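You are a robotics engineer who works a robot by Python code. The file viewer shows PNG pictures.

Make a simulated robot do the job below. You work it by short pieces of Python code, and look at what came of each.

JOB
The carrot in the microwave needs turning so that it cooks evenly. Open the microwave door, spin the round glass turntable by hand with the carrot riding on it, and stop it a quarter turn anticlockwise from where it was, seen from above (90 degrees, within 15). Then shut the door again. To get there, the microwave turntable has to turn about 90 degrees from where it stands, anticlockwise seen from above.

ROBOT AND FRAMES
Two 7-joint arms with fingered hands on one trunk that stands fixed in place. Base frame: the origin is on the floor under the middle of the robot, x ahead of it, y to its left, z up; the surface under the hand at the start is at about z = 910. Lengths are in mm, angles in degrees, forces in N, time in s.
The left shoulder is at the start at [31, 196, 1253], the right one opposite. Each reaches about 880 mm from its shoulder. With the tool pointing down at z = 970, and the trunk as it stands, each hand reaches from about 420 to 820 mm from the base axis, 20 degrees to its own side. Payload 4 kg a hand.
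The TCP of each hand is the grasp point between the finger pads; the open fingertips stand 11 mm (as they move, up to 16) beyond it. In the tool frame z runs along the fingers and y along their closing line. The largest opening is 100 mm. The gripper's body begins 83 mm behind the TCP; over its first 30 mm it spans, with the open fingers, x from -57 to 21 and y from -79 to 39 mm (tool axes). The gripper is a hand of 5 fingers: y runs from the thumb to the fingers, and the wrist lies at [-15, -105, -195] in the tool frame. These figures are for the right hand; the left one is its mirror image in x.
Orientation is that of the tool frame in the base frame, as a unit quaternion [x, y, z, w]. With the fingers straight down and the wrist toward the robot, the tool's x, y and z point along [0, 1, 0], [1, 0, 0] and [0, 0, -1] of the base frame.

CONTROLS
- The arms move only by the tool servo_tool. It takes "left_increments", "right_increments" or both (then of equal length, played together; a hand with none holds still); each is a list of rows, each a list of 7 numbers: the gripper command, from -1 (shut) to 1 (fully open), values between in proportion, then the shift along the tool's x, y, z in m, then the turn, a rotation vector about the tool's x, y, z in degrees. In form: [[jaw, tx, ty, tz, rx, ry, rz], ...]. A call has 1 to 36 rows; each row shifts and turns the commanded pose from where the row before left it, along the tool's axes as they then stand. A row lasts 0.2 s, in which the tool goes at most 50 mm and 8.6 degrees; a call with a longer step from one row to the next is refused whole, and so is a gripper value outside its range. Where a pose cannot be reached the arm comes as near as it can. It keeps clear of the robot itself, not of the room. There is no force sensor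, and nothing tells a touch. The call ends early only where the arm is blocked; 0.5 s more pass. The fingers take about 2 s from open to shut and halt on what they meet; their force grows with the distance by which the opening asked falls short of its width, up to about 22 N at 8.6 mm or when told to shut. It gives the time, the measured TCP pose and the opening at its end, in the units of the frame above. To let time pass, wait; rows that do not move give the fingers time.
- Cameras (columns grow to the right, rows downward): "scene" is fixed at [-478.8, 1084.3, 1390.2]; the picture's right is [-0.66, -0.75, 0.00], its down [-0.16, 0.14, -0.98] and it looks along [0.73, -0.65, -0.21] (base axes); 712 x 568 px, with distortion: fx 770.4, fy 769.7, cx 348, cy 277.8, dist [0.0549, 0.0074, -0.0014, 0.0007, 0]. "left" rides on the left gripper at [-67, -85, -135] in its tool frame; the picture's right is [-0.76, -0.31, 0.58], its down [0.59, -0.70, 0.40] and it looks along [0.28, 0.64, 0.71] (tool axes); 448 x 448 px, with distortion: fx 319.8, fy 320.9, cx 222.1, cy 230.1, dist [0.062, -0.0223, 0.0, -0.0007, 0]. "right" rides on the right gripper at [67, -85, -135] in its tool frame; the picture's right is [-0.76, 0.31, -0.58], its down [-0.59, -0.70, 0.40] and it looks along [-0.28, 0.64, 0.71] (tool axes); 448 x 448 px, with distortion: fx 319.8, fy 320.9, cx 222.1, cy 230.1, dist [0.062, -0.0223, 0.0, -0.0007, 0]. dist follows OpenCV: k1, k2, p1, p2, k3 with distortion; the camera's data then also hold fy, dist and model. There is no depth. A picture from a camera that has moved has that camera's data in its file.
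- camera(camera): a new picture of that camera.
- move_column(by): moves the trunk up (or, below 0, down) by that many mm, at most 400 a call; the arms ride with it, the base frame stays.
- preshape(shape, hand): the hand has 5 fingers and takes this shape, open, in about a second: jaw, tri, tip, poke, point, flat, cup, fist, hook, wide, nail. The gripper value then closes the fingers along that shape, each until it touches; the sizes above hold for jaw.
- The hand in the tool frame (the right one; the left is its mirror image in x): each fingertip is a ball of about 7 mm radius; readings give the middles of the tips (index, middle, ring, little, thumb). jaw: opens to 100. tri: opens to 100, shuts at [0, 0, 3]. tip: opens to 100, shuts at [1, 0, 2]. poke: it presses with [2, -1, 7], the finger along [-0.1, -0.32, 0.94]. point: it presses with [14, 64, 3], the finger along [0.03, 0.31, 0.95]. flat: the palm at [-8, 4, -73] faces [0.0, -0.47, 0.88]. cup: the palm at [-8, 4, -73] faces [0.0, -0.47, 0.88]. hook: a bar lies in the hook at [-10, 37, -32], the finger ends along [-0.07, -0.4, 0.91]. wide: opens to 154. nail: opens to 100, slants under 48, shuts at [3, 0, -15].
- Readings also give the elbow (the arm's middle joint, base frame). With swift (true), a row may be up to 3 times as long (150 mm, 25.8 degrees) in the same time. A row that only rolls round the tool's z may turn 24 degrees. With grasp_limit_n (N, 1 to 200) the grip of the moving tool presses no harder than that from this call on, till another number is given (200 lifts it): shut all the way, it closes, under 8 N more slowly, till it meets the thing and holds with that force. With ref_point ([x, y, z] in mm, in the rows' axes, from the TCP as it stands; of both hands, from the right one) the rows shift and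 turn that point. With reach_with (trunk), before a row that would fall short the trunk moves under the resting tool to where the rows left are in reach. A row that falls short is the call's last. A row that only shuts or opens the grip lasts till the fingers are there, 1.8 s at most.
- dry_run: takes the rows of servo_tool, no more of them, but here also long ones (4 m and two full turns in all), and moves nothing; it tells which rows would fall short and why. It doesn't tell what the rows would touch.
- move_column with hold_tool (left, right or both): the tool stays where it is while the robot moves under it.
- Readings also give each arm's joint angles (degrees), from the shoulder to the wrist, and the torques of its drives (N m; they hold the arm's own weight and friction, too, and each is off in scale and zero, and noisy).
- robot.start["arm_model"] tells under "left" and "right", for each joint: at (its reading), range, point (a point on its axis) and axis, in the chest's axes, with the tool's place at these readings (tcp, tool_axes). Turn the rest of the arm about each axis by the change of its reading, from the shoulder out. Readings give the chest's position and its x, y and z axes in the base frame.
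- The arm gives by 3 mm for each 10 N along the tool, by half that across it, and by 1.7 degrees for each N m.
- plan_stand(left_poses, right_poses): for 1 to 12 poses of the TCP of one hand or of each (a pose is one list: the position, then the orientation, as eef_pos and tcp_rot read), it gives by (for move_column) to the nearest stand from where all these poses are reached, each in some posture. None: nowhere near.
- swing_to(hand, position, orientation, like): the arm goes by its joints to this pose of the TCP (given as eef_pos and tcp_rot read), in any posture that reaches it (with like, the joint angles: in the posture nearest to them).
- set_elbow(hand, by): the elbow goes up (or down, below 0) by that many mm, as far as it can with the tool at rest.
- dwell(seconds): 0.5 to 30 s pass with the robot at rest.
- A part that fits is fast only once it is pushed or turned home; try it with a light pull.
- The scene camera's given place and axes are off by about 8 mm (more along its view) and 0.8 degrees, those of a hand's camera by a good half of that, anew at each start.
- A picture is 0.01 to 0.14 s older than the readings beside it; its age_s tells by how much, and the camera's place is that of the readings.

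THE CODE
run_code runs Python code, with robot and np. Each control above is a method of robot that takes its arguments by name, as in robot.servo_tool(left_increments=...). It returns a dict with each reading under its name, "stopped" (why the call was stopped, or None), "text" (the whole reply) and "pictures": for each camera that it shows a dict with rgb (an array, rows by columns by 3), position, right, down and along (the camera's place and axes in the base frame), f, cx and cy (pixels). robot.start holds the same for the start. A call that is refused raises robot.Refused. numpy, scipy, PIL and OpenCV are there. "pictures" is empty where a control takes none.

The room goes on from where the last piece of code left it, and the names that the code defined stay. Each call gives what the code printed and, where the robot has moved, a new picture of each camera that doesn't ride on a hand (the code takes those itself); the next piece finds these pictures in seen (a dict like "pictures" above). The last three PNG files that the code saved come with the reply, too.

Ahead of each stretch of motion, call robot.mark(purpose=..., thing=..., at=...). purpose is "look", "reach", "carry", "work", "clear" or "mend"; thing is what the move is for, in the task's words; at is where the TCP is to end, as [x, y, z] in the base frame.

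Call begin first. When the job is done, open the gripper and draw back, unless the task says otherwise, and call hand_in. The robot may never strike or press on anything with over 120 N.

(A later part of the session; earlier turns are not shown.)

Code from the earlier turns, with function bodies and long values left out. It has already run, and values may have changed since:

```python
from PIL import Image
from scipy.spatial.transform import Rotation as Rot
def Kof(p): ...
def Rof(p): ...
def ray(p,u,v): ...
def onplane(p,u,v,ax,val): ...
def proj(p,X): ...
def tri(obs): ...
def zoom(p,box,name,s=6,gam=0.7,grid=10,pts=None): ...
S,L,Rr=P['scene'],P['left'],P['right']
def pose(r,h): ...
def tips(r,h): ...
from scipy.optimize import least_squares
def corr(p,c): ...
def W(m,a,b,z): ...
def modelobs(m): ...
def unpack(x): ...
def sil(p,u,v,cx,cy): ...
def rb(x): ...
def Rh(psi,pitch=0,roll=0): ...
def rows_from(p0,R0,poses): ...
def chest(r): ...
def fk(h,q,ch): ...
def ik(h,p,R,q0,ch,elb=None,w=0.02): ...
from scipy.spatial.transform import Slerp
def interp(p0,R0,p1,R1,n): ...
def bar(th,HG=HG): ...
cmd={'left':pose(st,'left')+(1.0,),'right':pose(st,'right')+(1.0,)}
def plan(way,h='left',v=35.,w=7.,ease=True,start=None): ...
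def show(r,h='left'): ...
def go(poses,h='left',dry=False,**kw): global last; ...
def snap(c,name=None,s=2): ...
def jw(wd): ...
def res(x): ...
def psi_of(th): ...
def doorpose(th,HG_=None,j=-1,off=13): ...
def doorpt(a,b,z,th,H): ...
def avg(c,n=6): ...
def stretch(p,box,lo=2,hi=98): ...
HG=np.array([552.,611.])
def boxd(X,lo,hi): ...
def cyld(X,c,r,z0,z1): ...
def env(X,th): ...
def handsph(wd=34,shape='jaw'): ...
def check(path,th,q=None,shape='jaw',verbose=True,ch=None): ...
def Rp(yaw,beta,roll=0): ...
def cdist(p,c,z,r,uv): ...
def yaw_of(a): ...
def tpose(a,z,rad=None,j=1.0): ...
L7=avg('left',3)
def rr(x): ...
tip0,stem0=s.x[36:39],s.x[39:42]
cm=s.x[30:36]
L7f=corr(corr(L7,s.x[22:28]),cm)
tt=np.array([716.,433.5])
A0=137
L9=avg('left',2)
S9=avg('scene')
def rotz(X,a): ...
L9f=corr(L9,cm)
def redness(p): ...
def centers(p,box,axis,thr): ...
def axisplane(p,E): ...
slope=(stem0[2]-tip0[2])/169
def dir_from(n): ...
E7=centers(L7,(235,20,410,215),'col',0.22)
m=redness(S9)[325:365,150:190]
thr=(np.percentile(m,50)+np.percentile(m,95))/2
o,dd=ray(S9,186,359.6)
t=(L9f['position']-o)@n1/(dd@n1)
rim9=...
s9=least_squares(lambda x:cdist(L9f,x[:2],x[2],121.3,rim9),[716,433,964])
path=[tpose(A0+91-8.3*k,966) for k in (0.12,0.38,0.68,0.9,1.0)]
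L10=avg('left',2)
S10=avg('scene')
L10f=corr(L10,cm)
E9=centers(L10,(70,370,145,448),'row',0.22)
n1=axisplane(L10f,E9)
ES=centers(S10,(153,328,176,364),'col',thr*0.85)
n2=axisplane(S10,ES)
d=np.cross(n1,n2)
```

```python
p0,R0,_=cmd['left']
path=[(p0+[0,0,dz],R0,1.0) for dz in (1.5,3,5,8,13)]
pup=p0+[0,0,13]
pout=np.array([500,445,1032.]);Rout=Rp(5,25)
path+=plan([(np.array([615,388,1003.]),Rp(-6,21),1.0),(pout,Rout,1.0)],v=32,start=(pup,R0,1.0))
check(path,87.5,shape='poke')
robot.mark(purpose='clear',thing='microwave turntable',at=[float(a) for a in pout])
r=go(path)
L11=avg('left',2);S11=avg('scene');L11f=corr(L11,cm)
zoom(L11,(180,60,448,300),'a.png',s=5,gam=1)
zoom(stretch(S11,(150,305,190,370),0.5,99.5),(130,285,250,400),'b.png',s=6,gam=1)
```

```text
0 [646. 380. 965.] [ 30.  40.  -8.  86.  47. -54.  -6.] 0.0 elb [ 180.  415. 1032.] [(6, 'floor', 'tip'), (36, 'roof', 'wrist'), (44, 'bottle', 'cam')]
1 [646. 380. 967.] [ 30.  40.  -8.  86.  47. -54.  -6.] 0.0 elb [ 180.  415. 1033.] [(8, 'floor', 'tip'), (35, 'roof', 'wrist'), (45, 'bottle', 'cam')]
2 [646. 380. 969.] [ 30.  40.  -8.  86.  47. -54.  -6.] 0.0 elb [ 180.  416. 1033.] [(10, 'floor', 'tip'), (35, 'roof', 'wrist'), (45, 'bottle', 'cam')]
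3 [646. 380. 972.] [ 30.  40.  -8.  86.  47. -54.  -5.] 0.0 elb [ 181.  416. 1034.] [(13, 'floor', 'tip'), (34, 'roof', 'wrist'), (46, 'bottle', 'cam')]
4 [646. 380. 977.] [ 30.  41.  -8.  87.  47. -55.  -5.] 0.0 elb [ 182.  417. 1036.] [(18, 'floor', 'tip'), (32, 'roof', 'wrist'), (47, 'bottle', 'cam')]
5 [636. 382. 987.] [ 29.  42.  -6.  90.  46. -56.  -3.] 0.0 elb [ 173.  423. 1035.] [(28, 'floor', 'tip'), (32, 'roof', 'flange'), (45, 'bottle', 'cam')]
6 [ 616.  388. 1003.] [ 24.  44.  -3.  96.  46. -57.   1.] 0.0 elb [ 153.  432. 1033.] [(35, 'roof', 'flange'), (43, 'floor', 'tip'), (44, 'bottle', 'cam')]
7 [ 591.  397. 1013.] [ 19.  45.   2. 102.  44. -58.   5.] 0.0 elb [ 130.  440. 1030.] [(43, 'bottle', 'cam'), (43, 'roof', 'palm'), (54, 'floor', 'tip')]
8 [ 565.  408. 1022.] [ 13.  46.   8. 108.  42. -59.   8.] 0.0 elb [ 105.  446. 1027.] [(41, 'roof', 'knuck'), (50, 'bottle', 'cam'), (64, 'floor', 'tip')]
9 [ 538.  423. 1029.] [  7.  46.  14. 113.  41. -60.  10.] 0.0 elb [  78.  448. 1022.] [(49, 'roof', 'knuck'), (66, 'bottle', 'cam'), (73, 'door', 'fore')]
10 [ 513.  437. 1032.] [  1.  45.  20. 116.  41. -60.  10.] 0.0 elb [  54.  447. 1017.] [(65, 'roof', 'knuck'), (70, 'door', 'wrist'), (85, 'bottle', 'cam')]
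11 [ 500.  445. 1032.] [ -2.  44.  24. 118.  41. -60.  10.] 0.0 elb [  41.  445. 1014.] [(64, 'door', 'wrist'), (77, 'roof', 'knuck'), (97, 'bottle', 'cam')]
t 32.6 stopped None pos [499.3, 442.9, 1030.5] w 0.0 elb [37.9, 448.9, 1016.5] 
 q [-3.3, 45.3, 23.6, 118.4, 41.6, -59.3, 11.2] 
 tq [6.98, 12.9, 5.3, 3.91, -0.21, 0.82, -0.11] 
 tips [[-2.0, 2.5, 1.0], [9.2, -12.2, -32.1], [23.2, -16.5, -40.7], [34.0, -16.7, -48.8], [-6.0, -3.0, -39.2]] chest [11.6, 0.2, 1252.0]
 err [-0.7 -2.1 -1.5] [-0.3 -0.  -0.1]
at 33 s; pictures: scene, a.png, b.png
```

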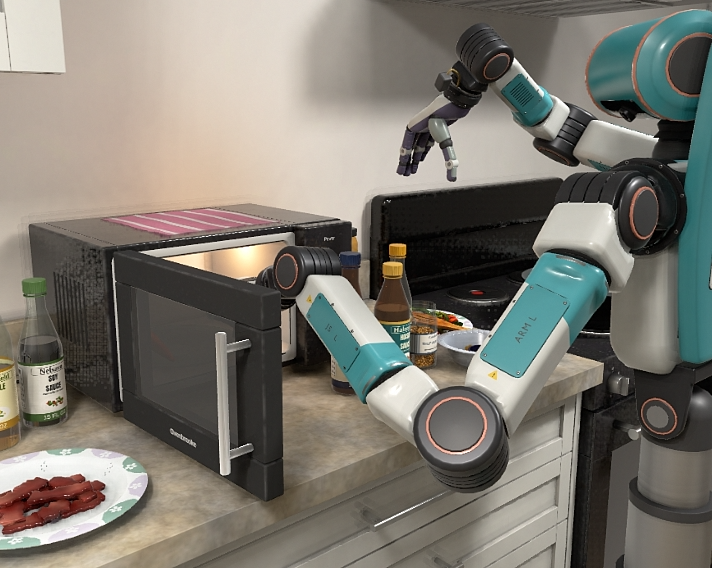

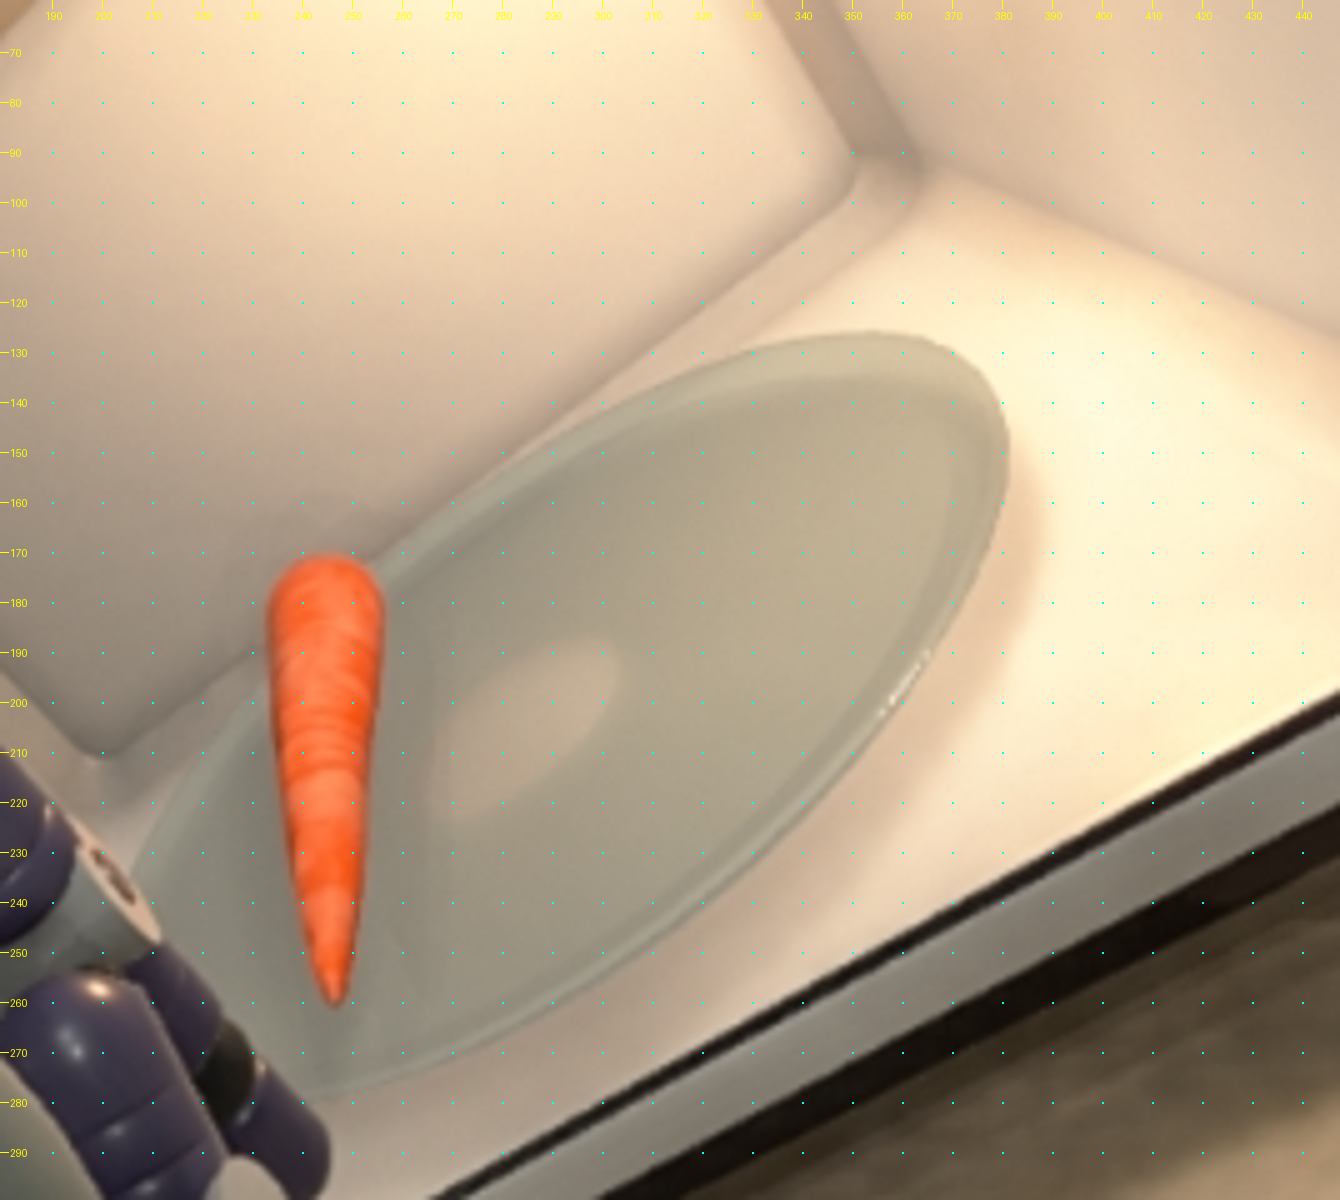

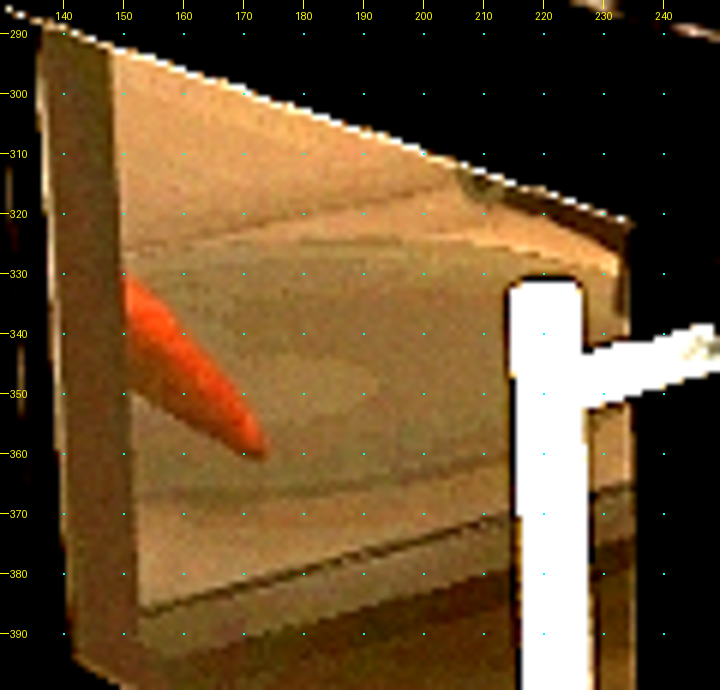

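```python
E9=centers(L11,(228,182,262,258),'row',0.22);n1=axisplane(L11f,E9);print('hand cam now',dir_from(n1))
ES=centers(S11,(153,328,174,364),'col',thr*0.85);n2=axisplane(S11,ES);print('scene now',dir_from(n2))
d=np.cross(n1,n2);print('both',np.degrees(np.arctan2(d[1],d[0]))%180,d[2]/np.linalg.norm(d[:2]))
X,e=tri([(L11f,246.3,260.5),(S11,173.8,360.5)]);print('tip',X,e,(np.degrees(np.arctan2(*(X[:2]-tt)[::-1])-np.arctan2(*(tip0[:2]-tt)[::-1])))%360,np.linalg.norm(X[:2]-tt))
print('handle px',proj(S11,[np.r_[bar(t,HG),1134] for t in (87,87.5,88)]))
zoom(S11,(200,320,260,365),'a.png',s=12,grid=5)
THO=87.6
pg2,Rg2,_=doorpose(THO,off=15)
sl=Slerp([0,1],Rot.from_matrix([Rg2,cmd['left'][1]]))
hz2=np.r_[Rg2[:2,2],0];hz2/=np.linalg.norm(hz2)
pb2=pg2-50*hz2+[0,0,4]
wayb=[(np.array([400,440,1052.]),sl(0.85).as_matrix(),jw(45)),(np.array([275,445,1075.]),sl(0.58).as_matrix(),jw(25)),(np.array([185,488,1085.]),sl(0.36).as_matrix(),jw(25)),(np.array([146,570,1088.]),sl(0.2).as_matrix(),jw(30)),(np.array([158,650,1088.]),sl(0.05).as_matrix(),jw(31)),(pb2,Rg2,jw(31))]
pathb=plan(wayb)
check([(cmd['left'][0],cmd['left'][1],1.0)]+pathb,THO)
```

```text
hand cam now [  3.5 174.1]
scene now [172.5 342.3]
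both 173.3366432457451 -0.12713422062484392
tip [634.2 479.7 963.2] [0.4 0.4] 87.22857885805381 93.96117232022422
handle px [[223.2 333.7]
 [221.  334.2]
 [218.8 334.6]]
0 [ 500.  445. 1032.] [ -3.  46.  24. 118.  42. -59.  11.] 0.0 elb [  39.  450. 1019.] [(65, 'door', 'wrist'), (75, 'roof', 'pip'), (84, 'lwall', 'tip')]
1 [ 485.  444. 1035.] [ -6.  45.  27. 121.  43. -60.  12.] 0.0 elb [  26.  447. 1015.] [(63, 'door', 'wrist'), (85, 'roof', 'pip'), (92, 'counter', 'thumb')]
2 [ 458.  442. 1041.] [-10.  42.  33. 125.  46. -62.  12.] 0.0 elb [   4.  439. 1008.] [(60, 'door', 'wrist'), (101, 'counter', 'thumb'), (106, 'roof', 'pip')]
3 [ 425.  440. 1047.] [-15.  39.  40. 129.  50. -64.  12.] 0.0 elb [ -22.  426. 1001.] [(56, 'door', 'wrist'), (111, 'counter', 'thumb'), (122, 'bar', 'wrist')]
4 [ 393.  440. 1053.] [-19.  35.  47. 133.  55. -65.  12.] 0.0 elb [-47. 411. 994.] [(51, 'door', 'wrist'), (121, 'counter', 'thumb'), (121, 'bar', 'wrist')]
5 [ 360.  441. 1060.] [-23.  31.  55. 135.  61. -67.  13.] 0.0 elb [-71. 393. 988.] [(51, 'door', 'wrist'), (124, 'bar', 'wrist'), (129, 'counter', 'thumb')]
6 [ 326.  442. 1066.] [-26.  27.  62. 137.  68. -69.  13.] 0.0 elb [-93. 373. 983.] [(49, 'door', 'knuck'), (118, 'bar', 'palm'), (137, 'counter', 'thumb')]
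7 [ 294.  444. 1072.] [-28.  22.  68. 138.  75. -70.  13.] 0.0 elb [-112.  353.  981.] [(42, 'door', 'knuck'), (107, 'bar', 'palm'), (144, 'counter', 'thumb')]
8 [ 262.  447. 1077.] [-30.  19.  75. 138.  82. -72.  13.] 0.0 elb [-129.  334.  979.] [(34, 'door', 'knuck'), (96, 'bar', 'knuck'), (150, 'counter', 'thumb')]
9 [ 229.  458. 1081.] [-32.  16.  81. 136.  90. -74.  12.] 0.0 elb [-144.  318.  981.] [(19, 'door', 'knuck'), (86, 'bar', 'knuck'), (152, 'counter', 'tip')]
10 [ 199.  476. 1084.] [-33.  15.  86. 131.  96. -77.  11.] 0.0 elb [-153.  312.  984.] [(27, 'door', 'knuck'), (84, 'bar', 'knuck'), (155, 'counter', 'tip')]
11 [ 177.  496. 1086.] [-34.  15.  89. 126. 100. -79.  12.] 0.0 elb [-158.  314.  989.] [(35, 'door', 'pip'), (86, 'bar', 'knuck'), (160, 'counter', 'tip')]
12 [ 159.  525. 1087.] [-35.  17.  92. 119. 104. -81.  11.] 0.0 elb [-160.  325.  996.] [(37, 'door', 'tip'), (87, 'bar', 'pip'), (166, 'counter', 'tip')]
13 [ 147.  559. 1088.] [-35.  20.  93. 111. 106. -82.  11.] 0.0 elb [-158.  344. 1004.] [(37, 'door', 'tip'), (80, 'bar', 'tip'), (170, 'counter', 'tip')]
14 [ 147.  594. 1088.] [-35.  25.  93. 103. 107. -82.  12.] 0.0 elb [-150.  367. 1013.] [(37, 'door', 'tip'), (62, 'bar', 'tip'), (168, 'counter', 'tip')]
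15 [ 152.  632. 1088.] [-35.  30.  92.  94. 107. -82.  12.] 0.0 elb [-138.  393. 1025.] [(51, 'bar', 'tip'), (55, 'door', 'tip'), (163, 'counter', 'tip')]
16 [ 161.  652. 1088.] [-34.  33.  90.  89. 107. -82.  14.] 0.0 elb [-128.  407. 1031.] [(49, 'bar', 'tip'), (63, 'door', 'thumb'), (156, 'counter', 'tip')]
17 [ 188.  659. 1086.] [-32.  35.  87.  88. 106. -79.  16.] 0.0 elb [-116.  416. 1031.] [(32, 'bar', 'tip'), (47, 'door', 'thumb'), (142, 'counter', 'tip')]
18 [ 207.  660. 1085.] [-31.  35.  85.  88. 105. -77.  18.] 0.0 elb [-108.  420. 1029.] [(25, 'bar', 'tip'), (38, 'door', 'thumb'), (135, 'counter', 'tip')]
at 33 s; pictures: a.png
```

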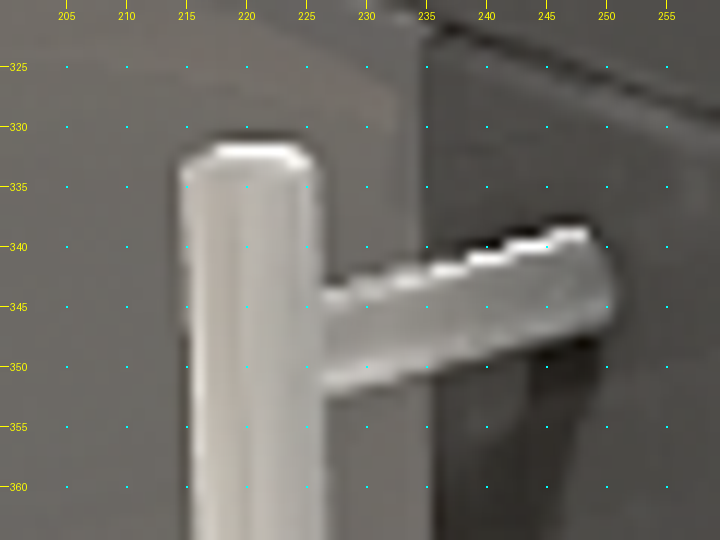

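```python
robot.mark(purpose='reach',thing='microwave door handle',at=[float(a) for a in pg2])
r=robot.preshape(shape='jaw',hand='left');last=r;show(r)
pg2,Rg2,_=doorpose(THO,off=14)
pathb=plan(wayb)[:-1]
pathb+=[(pg2+(pb2-pg2)*k,Rg2,jw(31)) for k in (0.92,0.55,0.25,0.07,0)]+[(pg2,Rg2,-1)]
print(np.array([a[0] for a in pathb[-9:]]))
r=go(pathb)
L12=snap('left','a.png')
```

```text
t 33.5 stopped None pos [499.6, 443.0, 1030.2] w 96.3 elb [37.9, 448.9, 1016.5] 
 q [-3.2, 45.4, 23.5, 118.3, 41.6, -59.4, 11.2] 
 tq [6.62, 12.23, 5.31, 4.26, -0.21, 0.97, -0.17] 
 tips [[-5.5, 53.2, 0.4], [10.9, 49.7, 5.3], [27.3, 49.8, 3.0], [42.9, 43.0, -15.3], [0.3, -56.3, 3.3]] chest [11.6, 0.3, 1252.0]
 err [-0.4 -2.  -1.8] [-0.2  0.1  0.1]
[[ 151.8  632.1 1088. ]
 [ 161.   652.2 1087.9]
 [ 188.1  658.7 1086.2]
 [ 210.3  657.3 1084.6]
 [ 224.2  645.6 1083.2]
 [ 235.4  636.2 1082.1]
 [ 242.2  630.5 1081.5]
 [ 244.8  628.3 1081.2]
 [ 244.8  628.3 1081.2]]
t 40.2 stopped None pos [245.6, 628.8, 1080.6] w 1.6 elb [-108.9, 409.1, 1020.3] 
 q [-30.2, 33.1, 79.0, 95.8, 103.4, -70.4, 21.9] 
 tq [-4.0, 12.69, 4.73, 4.84, 0.77, 0.55, -0.07] 
 tips [[-5.8, 5.9, 1.1], [11.0, 1.2, 3.2], [27.7, 5.3, 1.0], [43.0, 3.9, -11.4], [0.4, -3.9, 2.0]] chest [11.6, 0.3, 1252.0]
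 err [ 0.8  0.5 -0.6] [ 0.4  0.  -0.4]
at 40 s; pictures: scene, a.png
```

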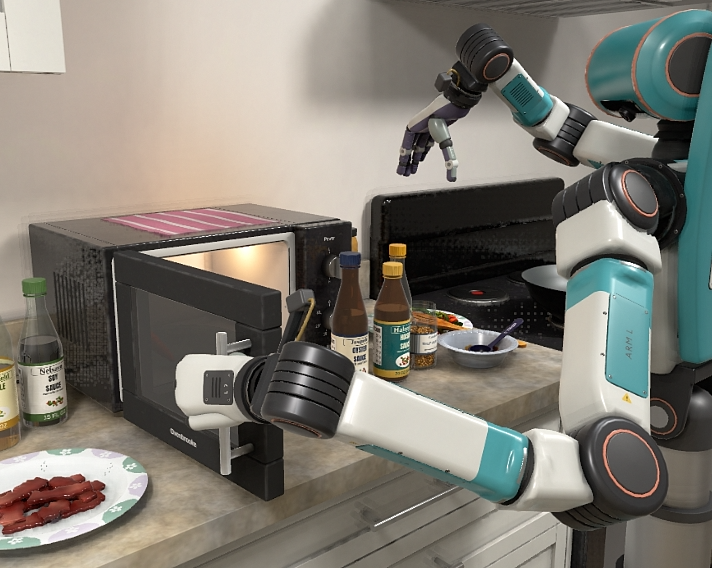

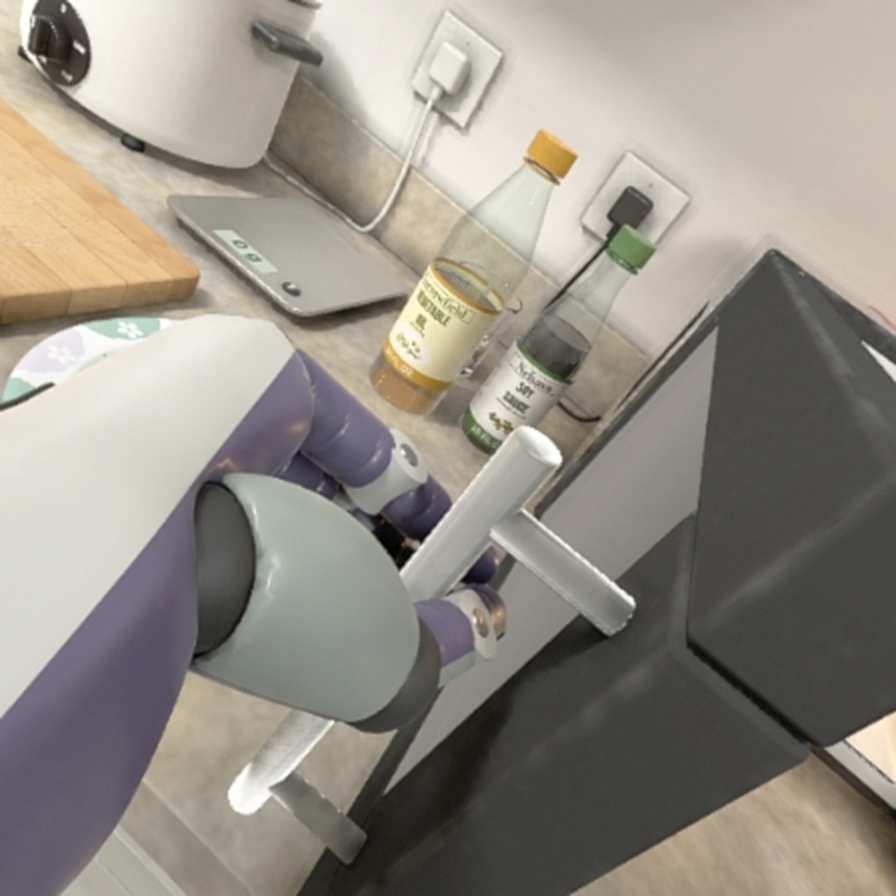

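```python
ths=[86.5,84,80,75,69,63,57,51,45,39,33,27.5,22,17,12.5,9,6,3.8,2.2,1.0,0.1,-0.5]
path=[doorpose(t,off=14.5) for t in ths]
check(path[::3],ths[::3])
go(path,dry=True)
robot.mark(purpose='work',thing='microwave door (shut it)',at=[float(a) for a in path[-1][0]])
r=go(path)
L13=snap('left','a.png');S13=avg('scene');zoom(S13,(90,200,400,430),'b.png',s=4)
```

```text
0 [ 245.  622. 1081.] [-31.  32.  79.  97. 103. -70.  23.] 0.0 elb [-112.  405. 1018.] [(-6, 'bar', 'tip'), (15, 'door', 'thumb'), (127, 'counter', 'tip')]
1 [ 247.  558. 1081.] [-32.  26.  78. 110. 103. -69.  27.] 0.0 elb [-129.  373. 1003.] [(-6, 'bar', 'tip'), (13, 'door', 'thumb'), (127, 'counter', 'tip')]
2 [ 275.  462. 1081.] [-32.  20.  71. 126.  98. -66.  34.] 0.0 elb [-136.  339.  986.] [(-6, 'bar', 'tip'), (14, 'door', 'thumb'), (127, 'counter', 'tip')]
3 [ 331.  379. 1081.] [-27.  20.  58. 135.  85. -62.  44.] 0.0 elb [-109.  337.  970.] [(-6, 'bar', 'tip'), (13, 'door', 'tip'), (127, 'counter', 'tip')]
4 [ 405.  321. 1081.] [-15.  24.  41. 135.  71. -61.  52.] 0.0 elb [-39. 352. 952.] [(-6, 'bar', 'tip'), (13, 'door', 'tip'), (44, 'bottle', 'thumb')]
5 [ 471.  294. 1081.] [ -3.  24.  29. 129.  59. -61.  57.] 0.0 elb [ 29. 351. 944.] [(-6, 'bar', 'tip'), (12, 'bottle', 'thumb'), (15, 'door', 'tip')]
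6 [ 508.  285. 1081.] [  3.  24.  23. 124.  55. -61.  58.] 0.0 elb [ 64. 349. 945.] [(-6, 'bar', 'tip'), (16, 'door', 'tip'), (19, 'bottle', 'thumb')]
7 [ 523.  283. 1081.] [  5.  24.  21. 122.  54. -61.  58.] 0.0 elb [ 78. 349. 946.] [(-6, 'bar', 'tip'), (16, 'door', 'tip'), (18, 'panel', 'tip')]
22 every row is in reach
left fingertips at the last pose, as now bent (base frame): [[529.0, 283.0, 1086.0], [524.0, 284.0, 1069.0], [522.0, 291.0, 1055.0], [512.0, 306.0, 1044.0], [520.0, 278.0, 1080.0]]
t 45.0 stopped None pos [523.4, 276.8, 1080.8] w 0.2 elb [64.0, 368.9, 958.3] 
 q [3.2, 28.9, 18.2, 122.5, 53.9, -55.5, 62.1] 
 tq [6.58, 10.25, 6.33, 3.49, -0.87, 1.04, -0.15] 
 tips [[-7.2, 5.3, 2.1], [9.8, -2.3, 2.8], [27.7, 3.0, -0.5], [42.0, 15.6, -11.9], [-0.2, -0.7, 1.6]] chest [9.9, 0.6, 1253.8]
 err [ 0.2 -6.5 -0.2] [-0.  -0.2  0. ]
at 45 s; pictures: scene, a.png, b.png
```

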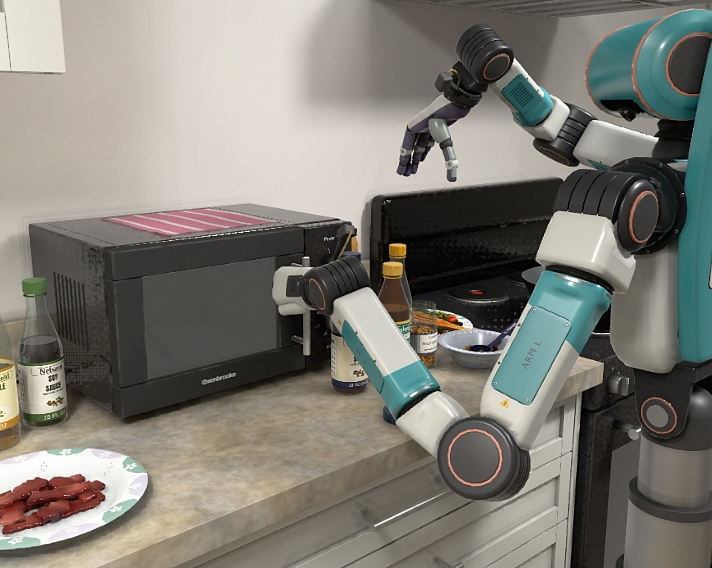

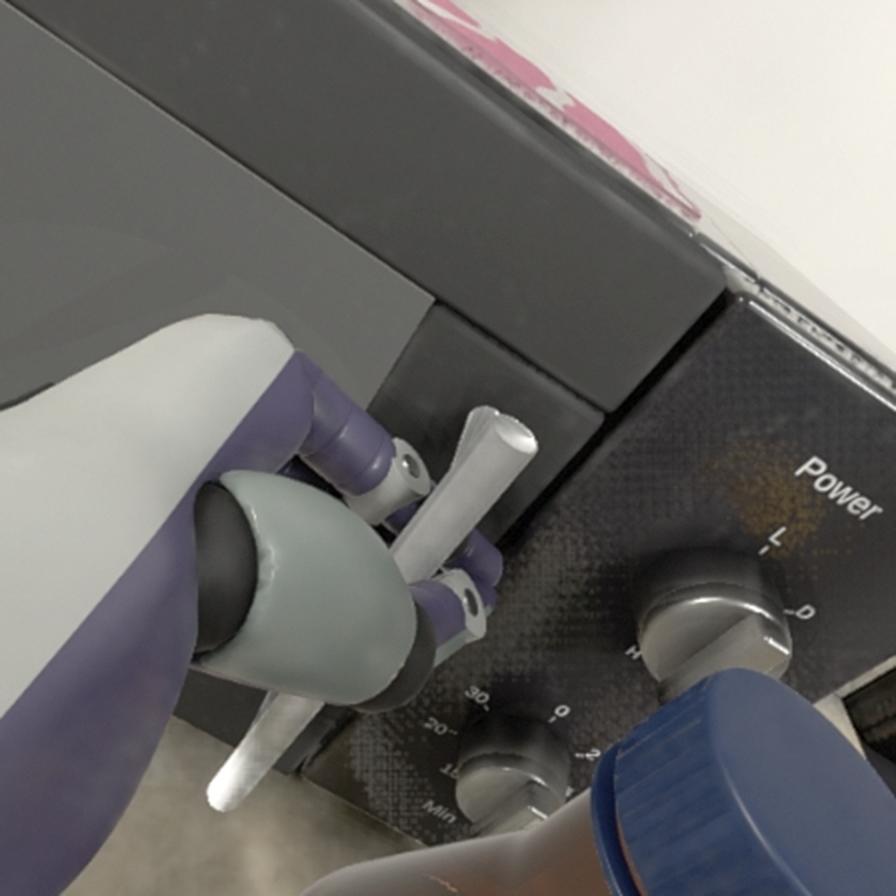

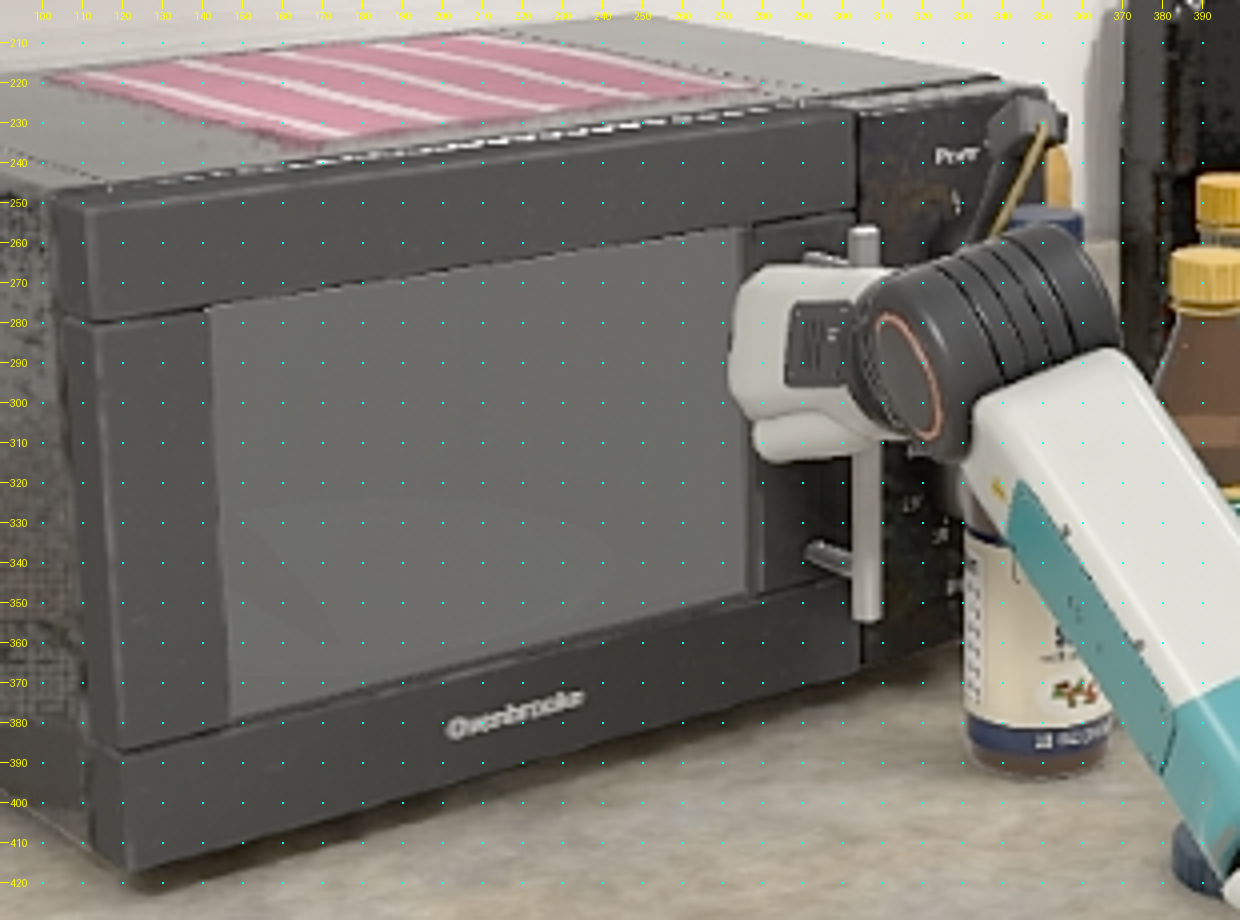

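```python
p0,R0,_=cmd['left']
pz=doorpose(0,off=14)[0]
pw=pz-55*R0[:,2]
pend=np.array([395,385,1150.]);Rend=Rh(-45,25)
path=[(p0,R0,jw(30))]+[(pz-k*R0[:,2],R0,jw(32)) for k in (4,16,34,55)]
path+=plan([(np.array([455,362,1120.]),Rh(-53,22),jw(55)),(pend,Rend,1.0)],start=(pw,R0,jw(32)),v=30,ease=False)
path+=[(pend,Rend,1.0)]*2
check(path,0)
robot.mark(purpose='clear',thing='microwave door handle',at=[float(a) for a in pend])
r=go(path)
L14=snap('left','a.png');S14=avg('scene');zoom(S14,(10,190,530,440),'b.png',s=3,grid=20)
d=np.abs(S14['rgb']-S['rgb'].astype(float)).mean(2);Image.fromarray(np.clip(d*6,0,255).astype(np.uint8)).resize((1424,1136)).save('c.png')
```

```text
0 [ 523.  283. 1081.] [  3.  29.  18. 122.  55. -56.  62.] 0.0 elb [ 66. 374. 961.] [(1, 'door', 'tip'), (10, 'bar', 'tip'), (16, 'panel', 'tip')]
1 [ 518.  287. 1083.] [  3.  30.  20. 122.  56. -56.  61.] 0.0 elb [ 61. 376. 961.] [(5, 'door', 'tip'), (9, 'bar', 'tip'), (16, 'bottle', 'thumb')]
2 [ 512.  297. 1087.] [  2.  31.  21. 122.  58. -56.  61.] 0.0 elb [ 56. 382. 964.] [(8, 'bar', 'thumb'), (11, 'door', 'tip'), (20, 'bottle', 'thumb')]
3 [ 503.  311. 1093.] [  0.  32.  24. 123.  61. -57.  60.] 0.0 elb [ 48. 389. 969.] [(13, 'bar', 'tip'), (20, 'door', 'tip'), (29, 'bottle', 'thumb')]
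4 [ 492.  327. 1100.] [ -1.  33.  28. 123.  65. -58.  59.] 0.0 elb [ 40. 397. 974.] [(27, 'bar', 'tip'), (31, 'door', 'tip'), (38, 'bottle', 'thumb')]
5 [ 476.  346. 1109.] [ -4.  34.  32. 125.  65. -60.  60.] 0.0 elb [ 28. 403. 978.] [(43, 'door', 'tip'), (48, 'bottle', 'thumb'), (50, 'bar', 'tip')]
6 [ 458.  360. 1118.] [ -6.  35.  37. 127.  66. -62.  61.] 0.0 elb [ 15. 406. 981.] [(57, 'door', 'tip'), (60, 'bottle', 'thumb'), (71, 'bar', 'tip')]
7 [ 439.  371. 1128.] [ -8.  34.  41. 130.  65. -64.  64.] 0.0 elb [  3. 407. 982.] [(71, 'door', 'tip'), (71, 'bottle', 'thumb'), (92, 'bar', 'tip')]
8 [ 418.  379. 1139.] [-11.  34.  46. 134.  65. -67.  66.] 0.0 elb [-10. 407. 984.] [(86, 'bottle', 'thumb'), (88, 'door', 'tip'), (113, 'bar', 'tip')]
9 [ 395.  385. 1150.] [-13.  34.  51. 138.  64. -71.  69.] 0.0 elb [-22. 406. 985.] [(102, 'bottle', 'thumb'), (106, 'door', 'tip'), (132, 'roof', 'tip')]
10 [ 395.  385. 1150.] [-13.  34.  51. 138.  64. -71.  69.] 0.0 elb [-22. 406. 985.] [(102, 'bottle', 'thumb'), (106, 'door', 'tip'), (132, 'roof', 'tip')]
11 [ 395.  385. 1150.] [-13.  34.  51. 138.  64. -71.  69.] 0.0 elb [-22. 406. 985.] [(102, 'bottle', 'thumb'), (106, 'door', 'tip'), (132, 'roof', 'tip')]
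t 48.7 stopped None pos [394.1, 383.9, 1148.1] w 98.9 elb [-27.7, 408.8, 986.7] 
 q [-14.2, 33.9, 51.9, 138.1, 65.3, -69.5, 69.6] 
 tq [2.3, 11.05, 3.32, 2.62, 0.02, 1.03, -0.19] 
 tips [[-5.4, 55.0, -0.2], [11.3, 55.6, 3.4], [27.8, 54.3, 2.1], [43.4, 51.3, -20.0], [-0.3, -57.0, 3.0]] chest [11.5, 0.3, 1253.4]
 err [-0.9 -1.1 -1.9] [-0.5  0.1 -0.2]
at 49 s; pictures: scene, a.png, b.png, c.png
```

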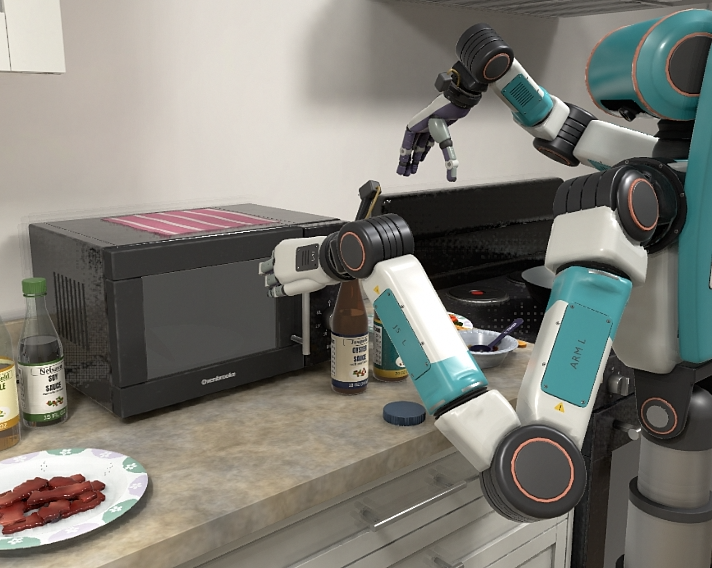

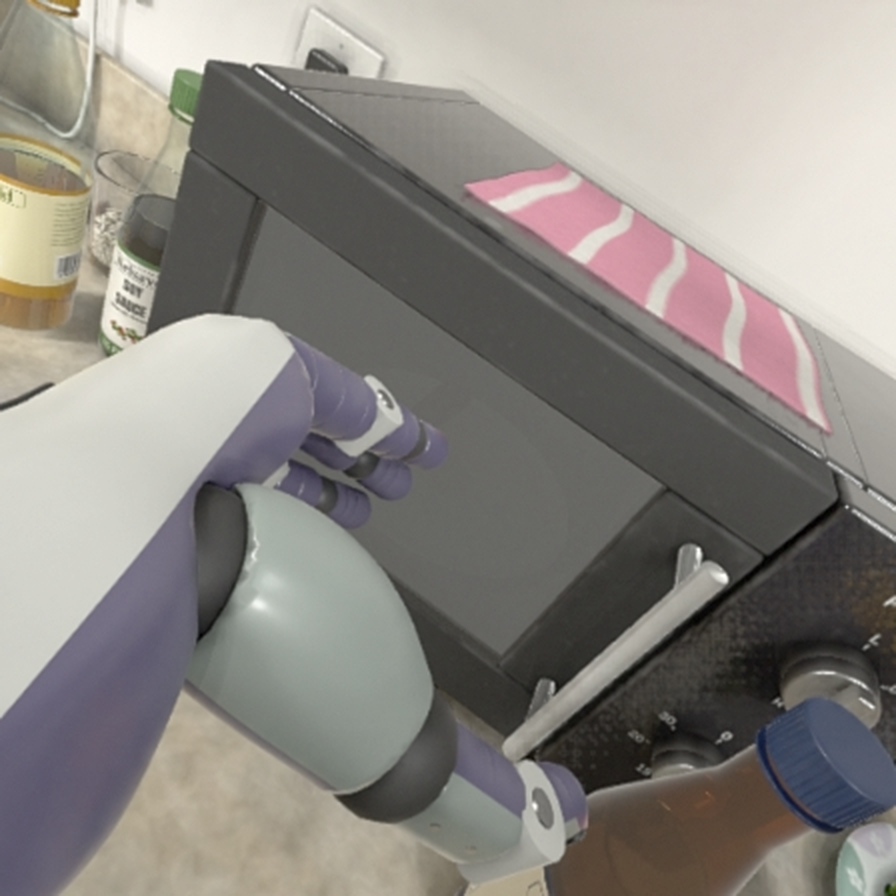

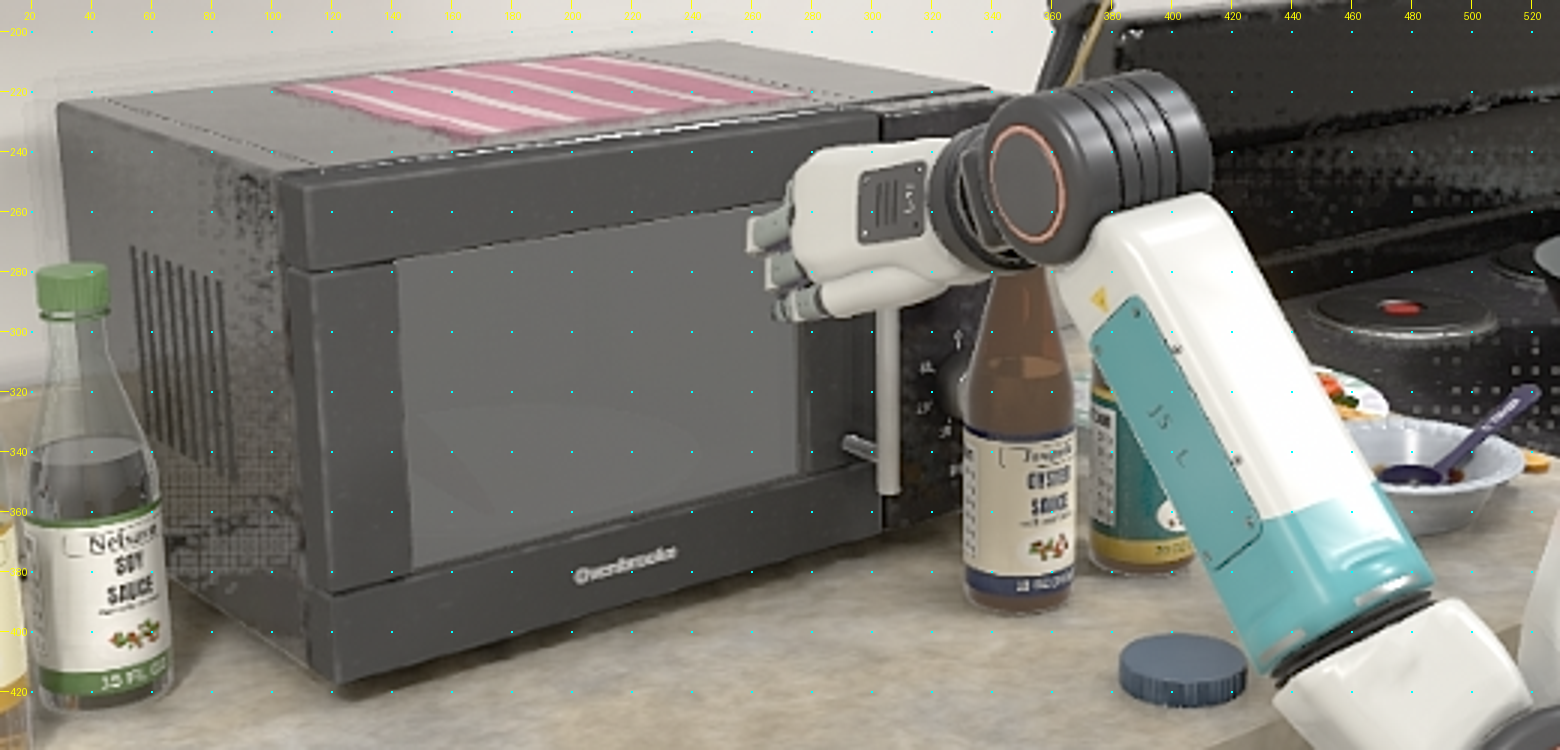

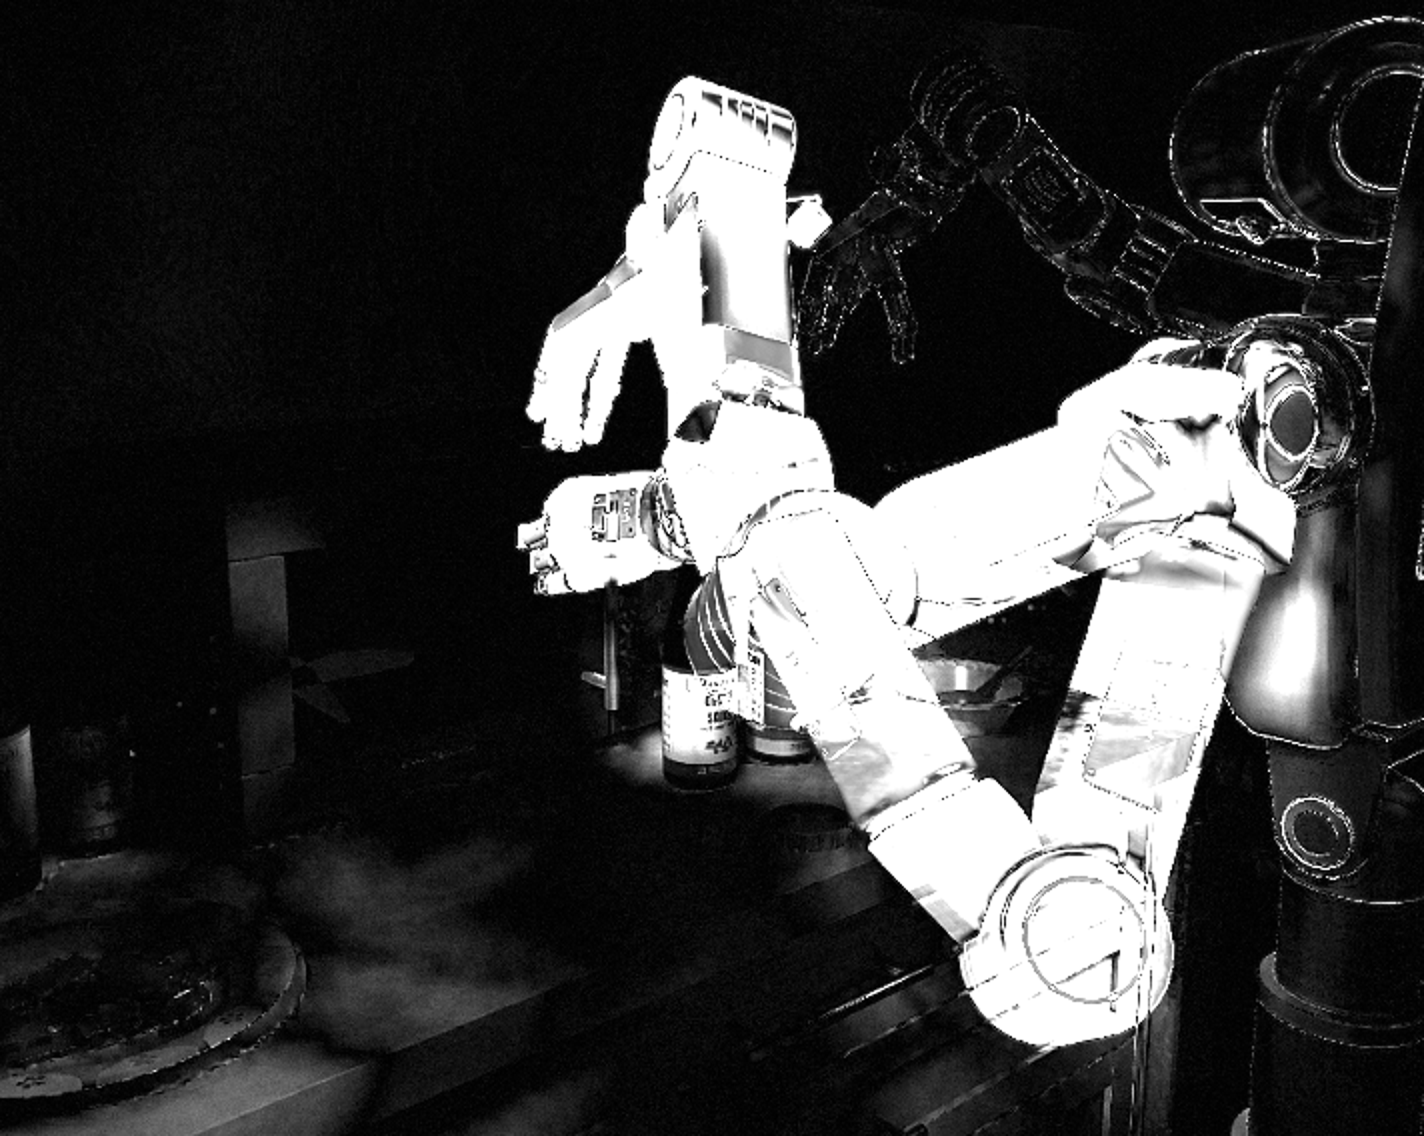

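Request:
hand_in()

```text
Handed in.
```

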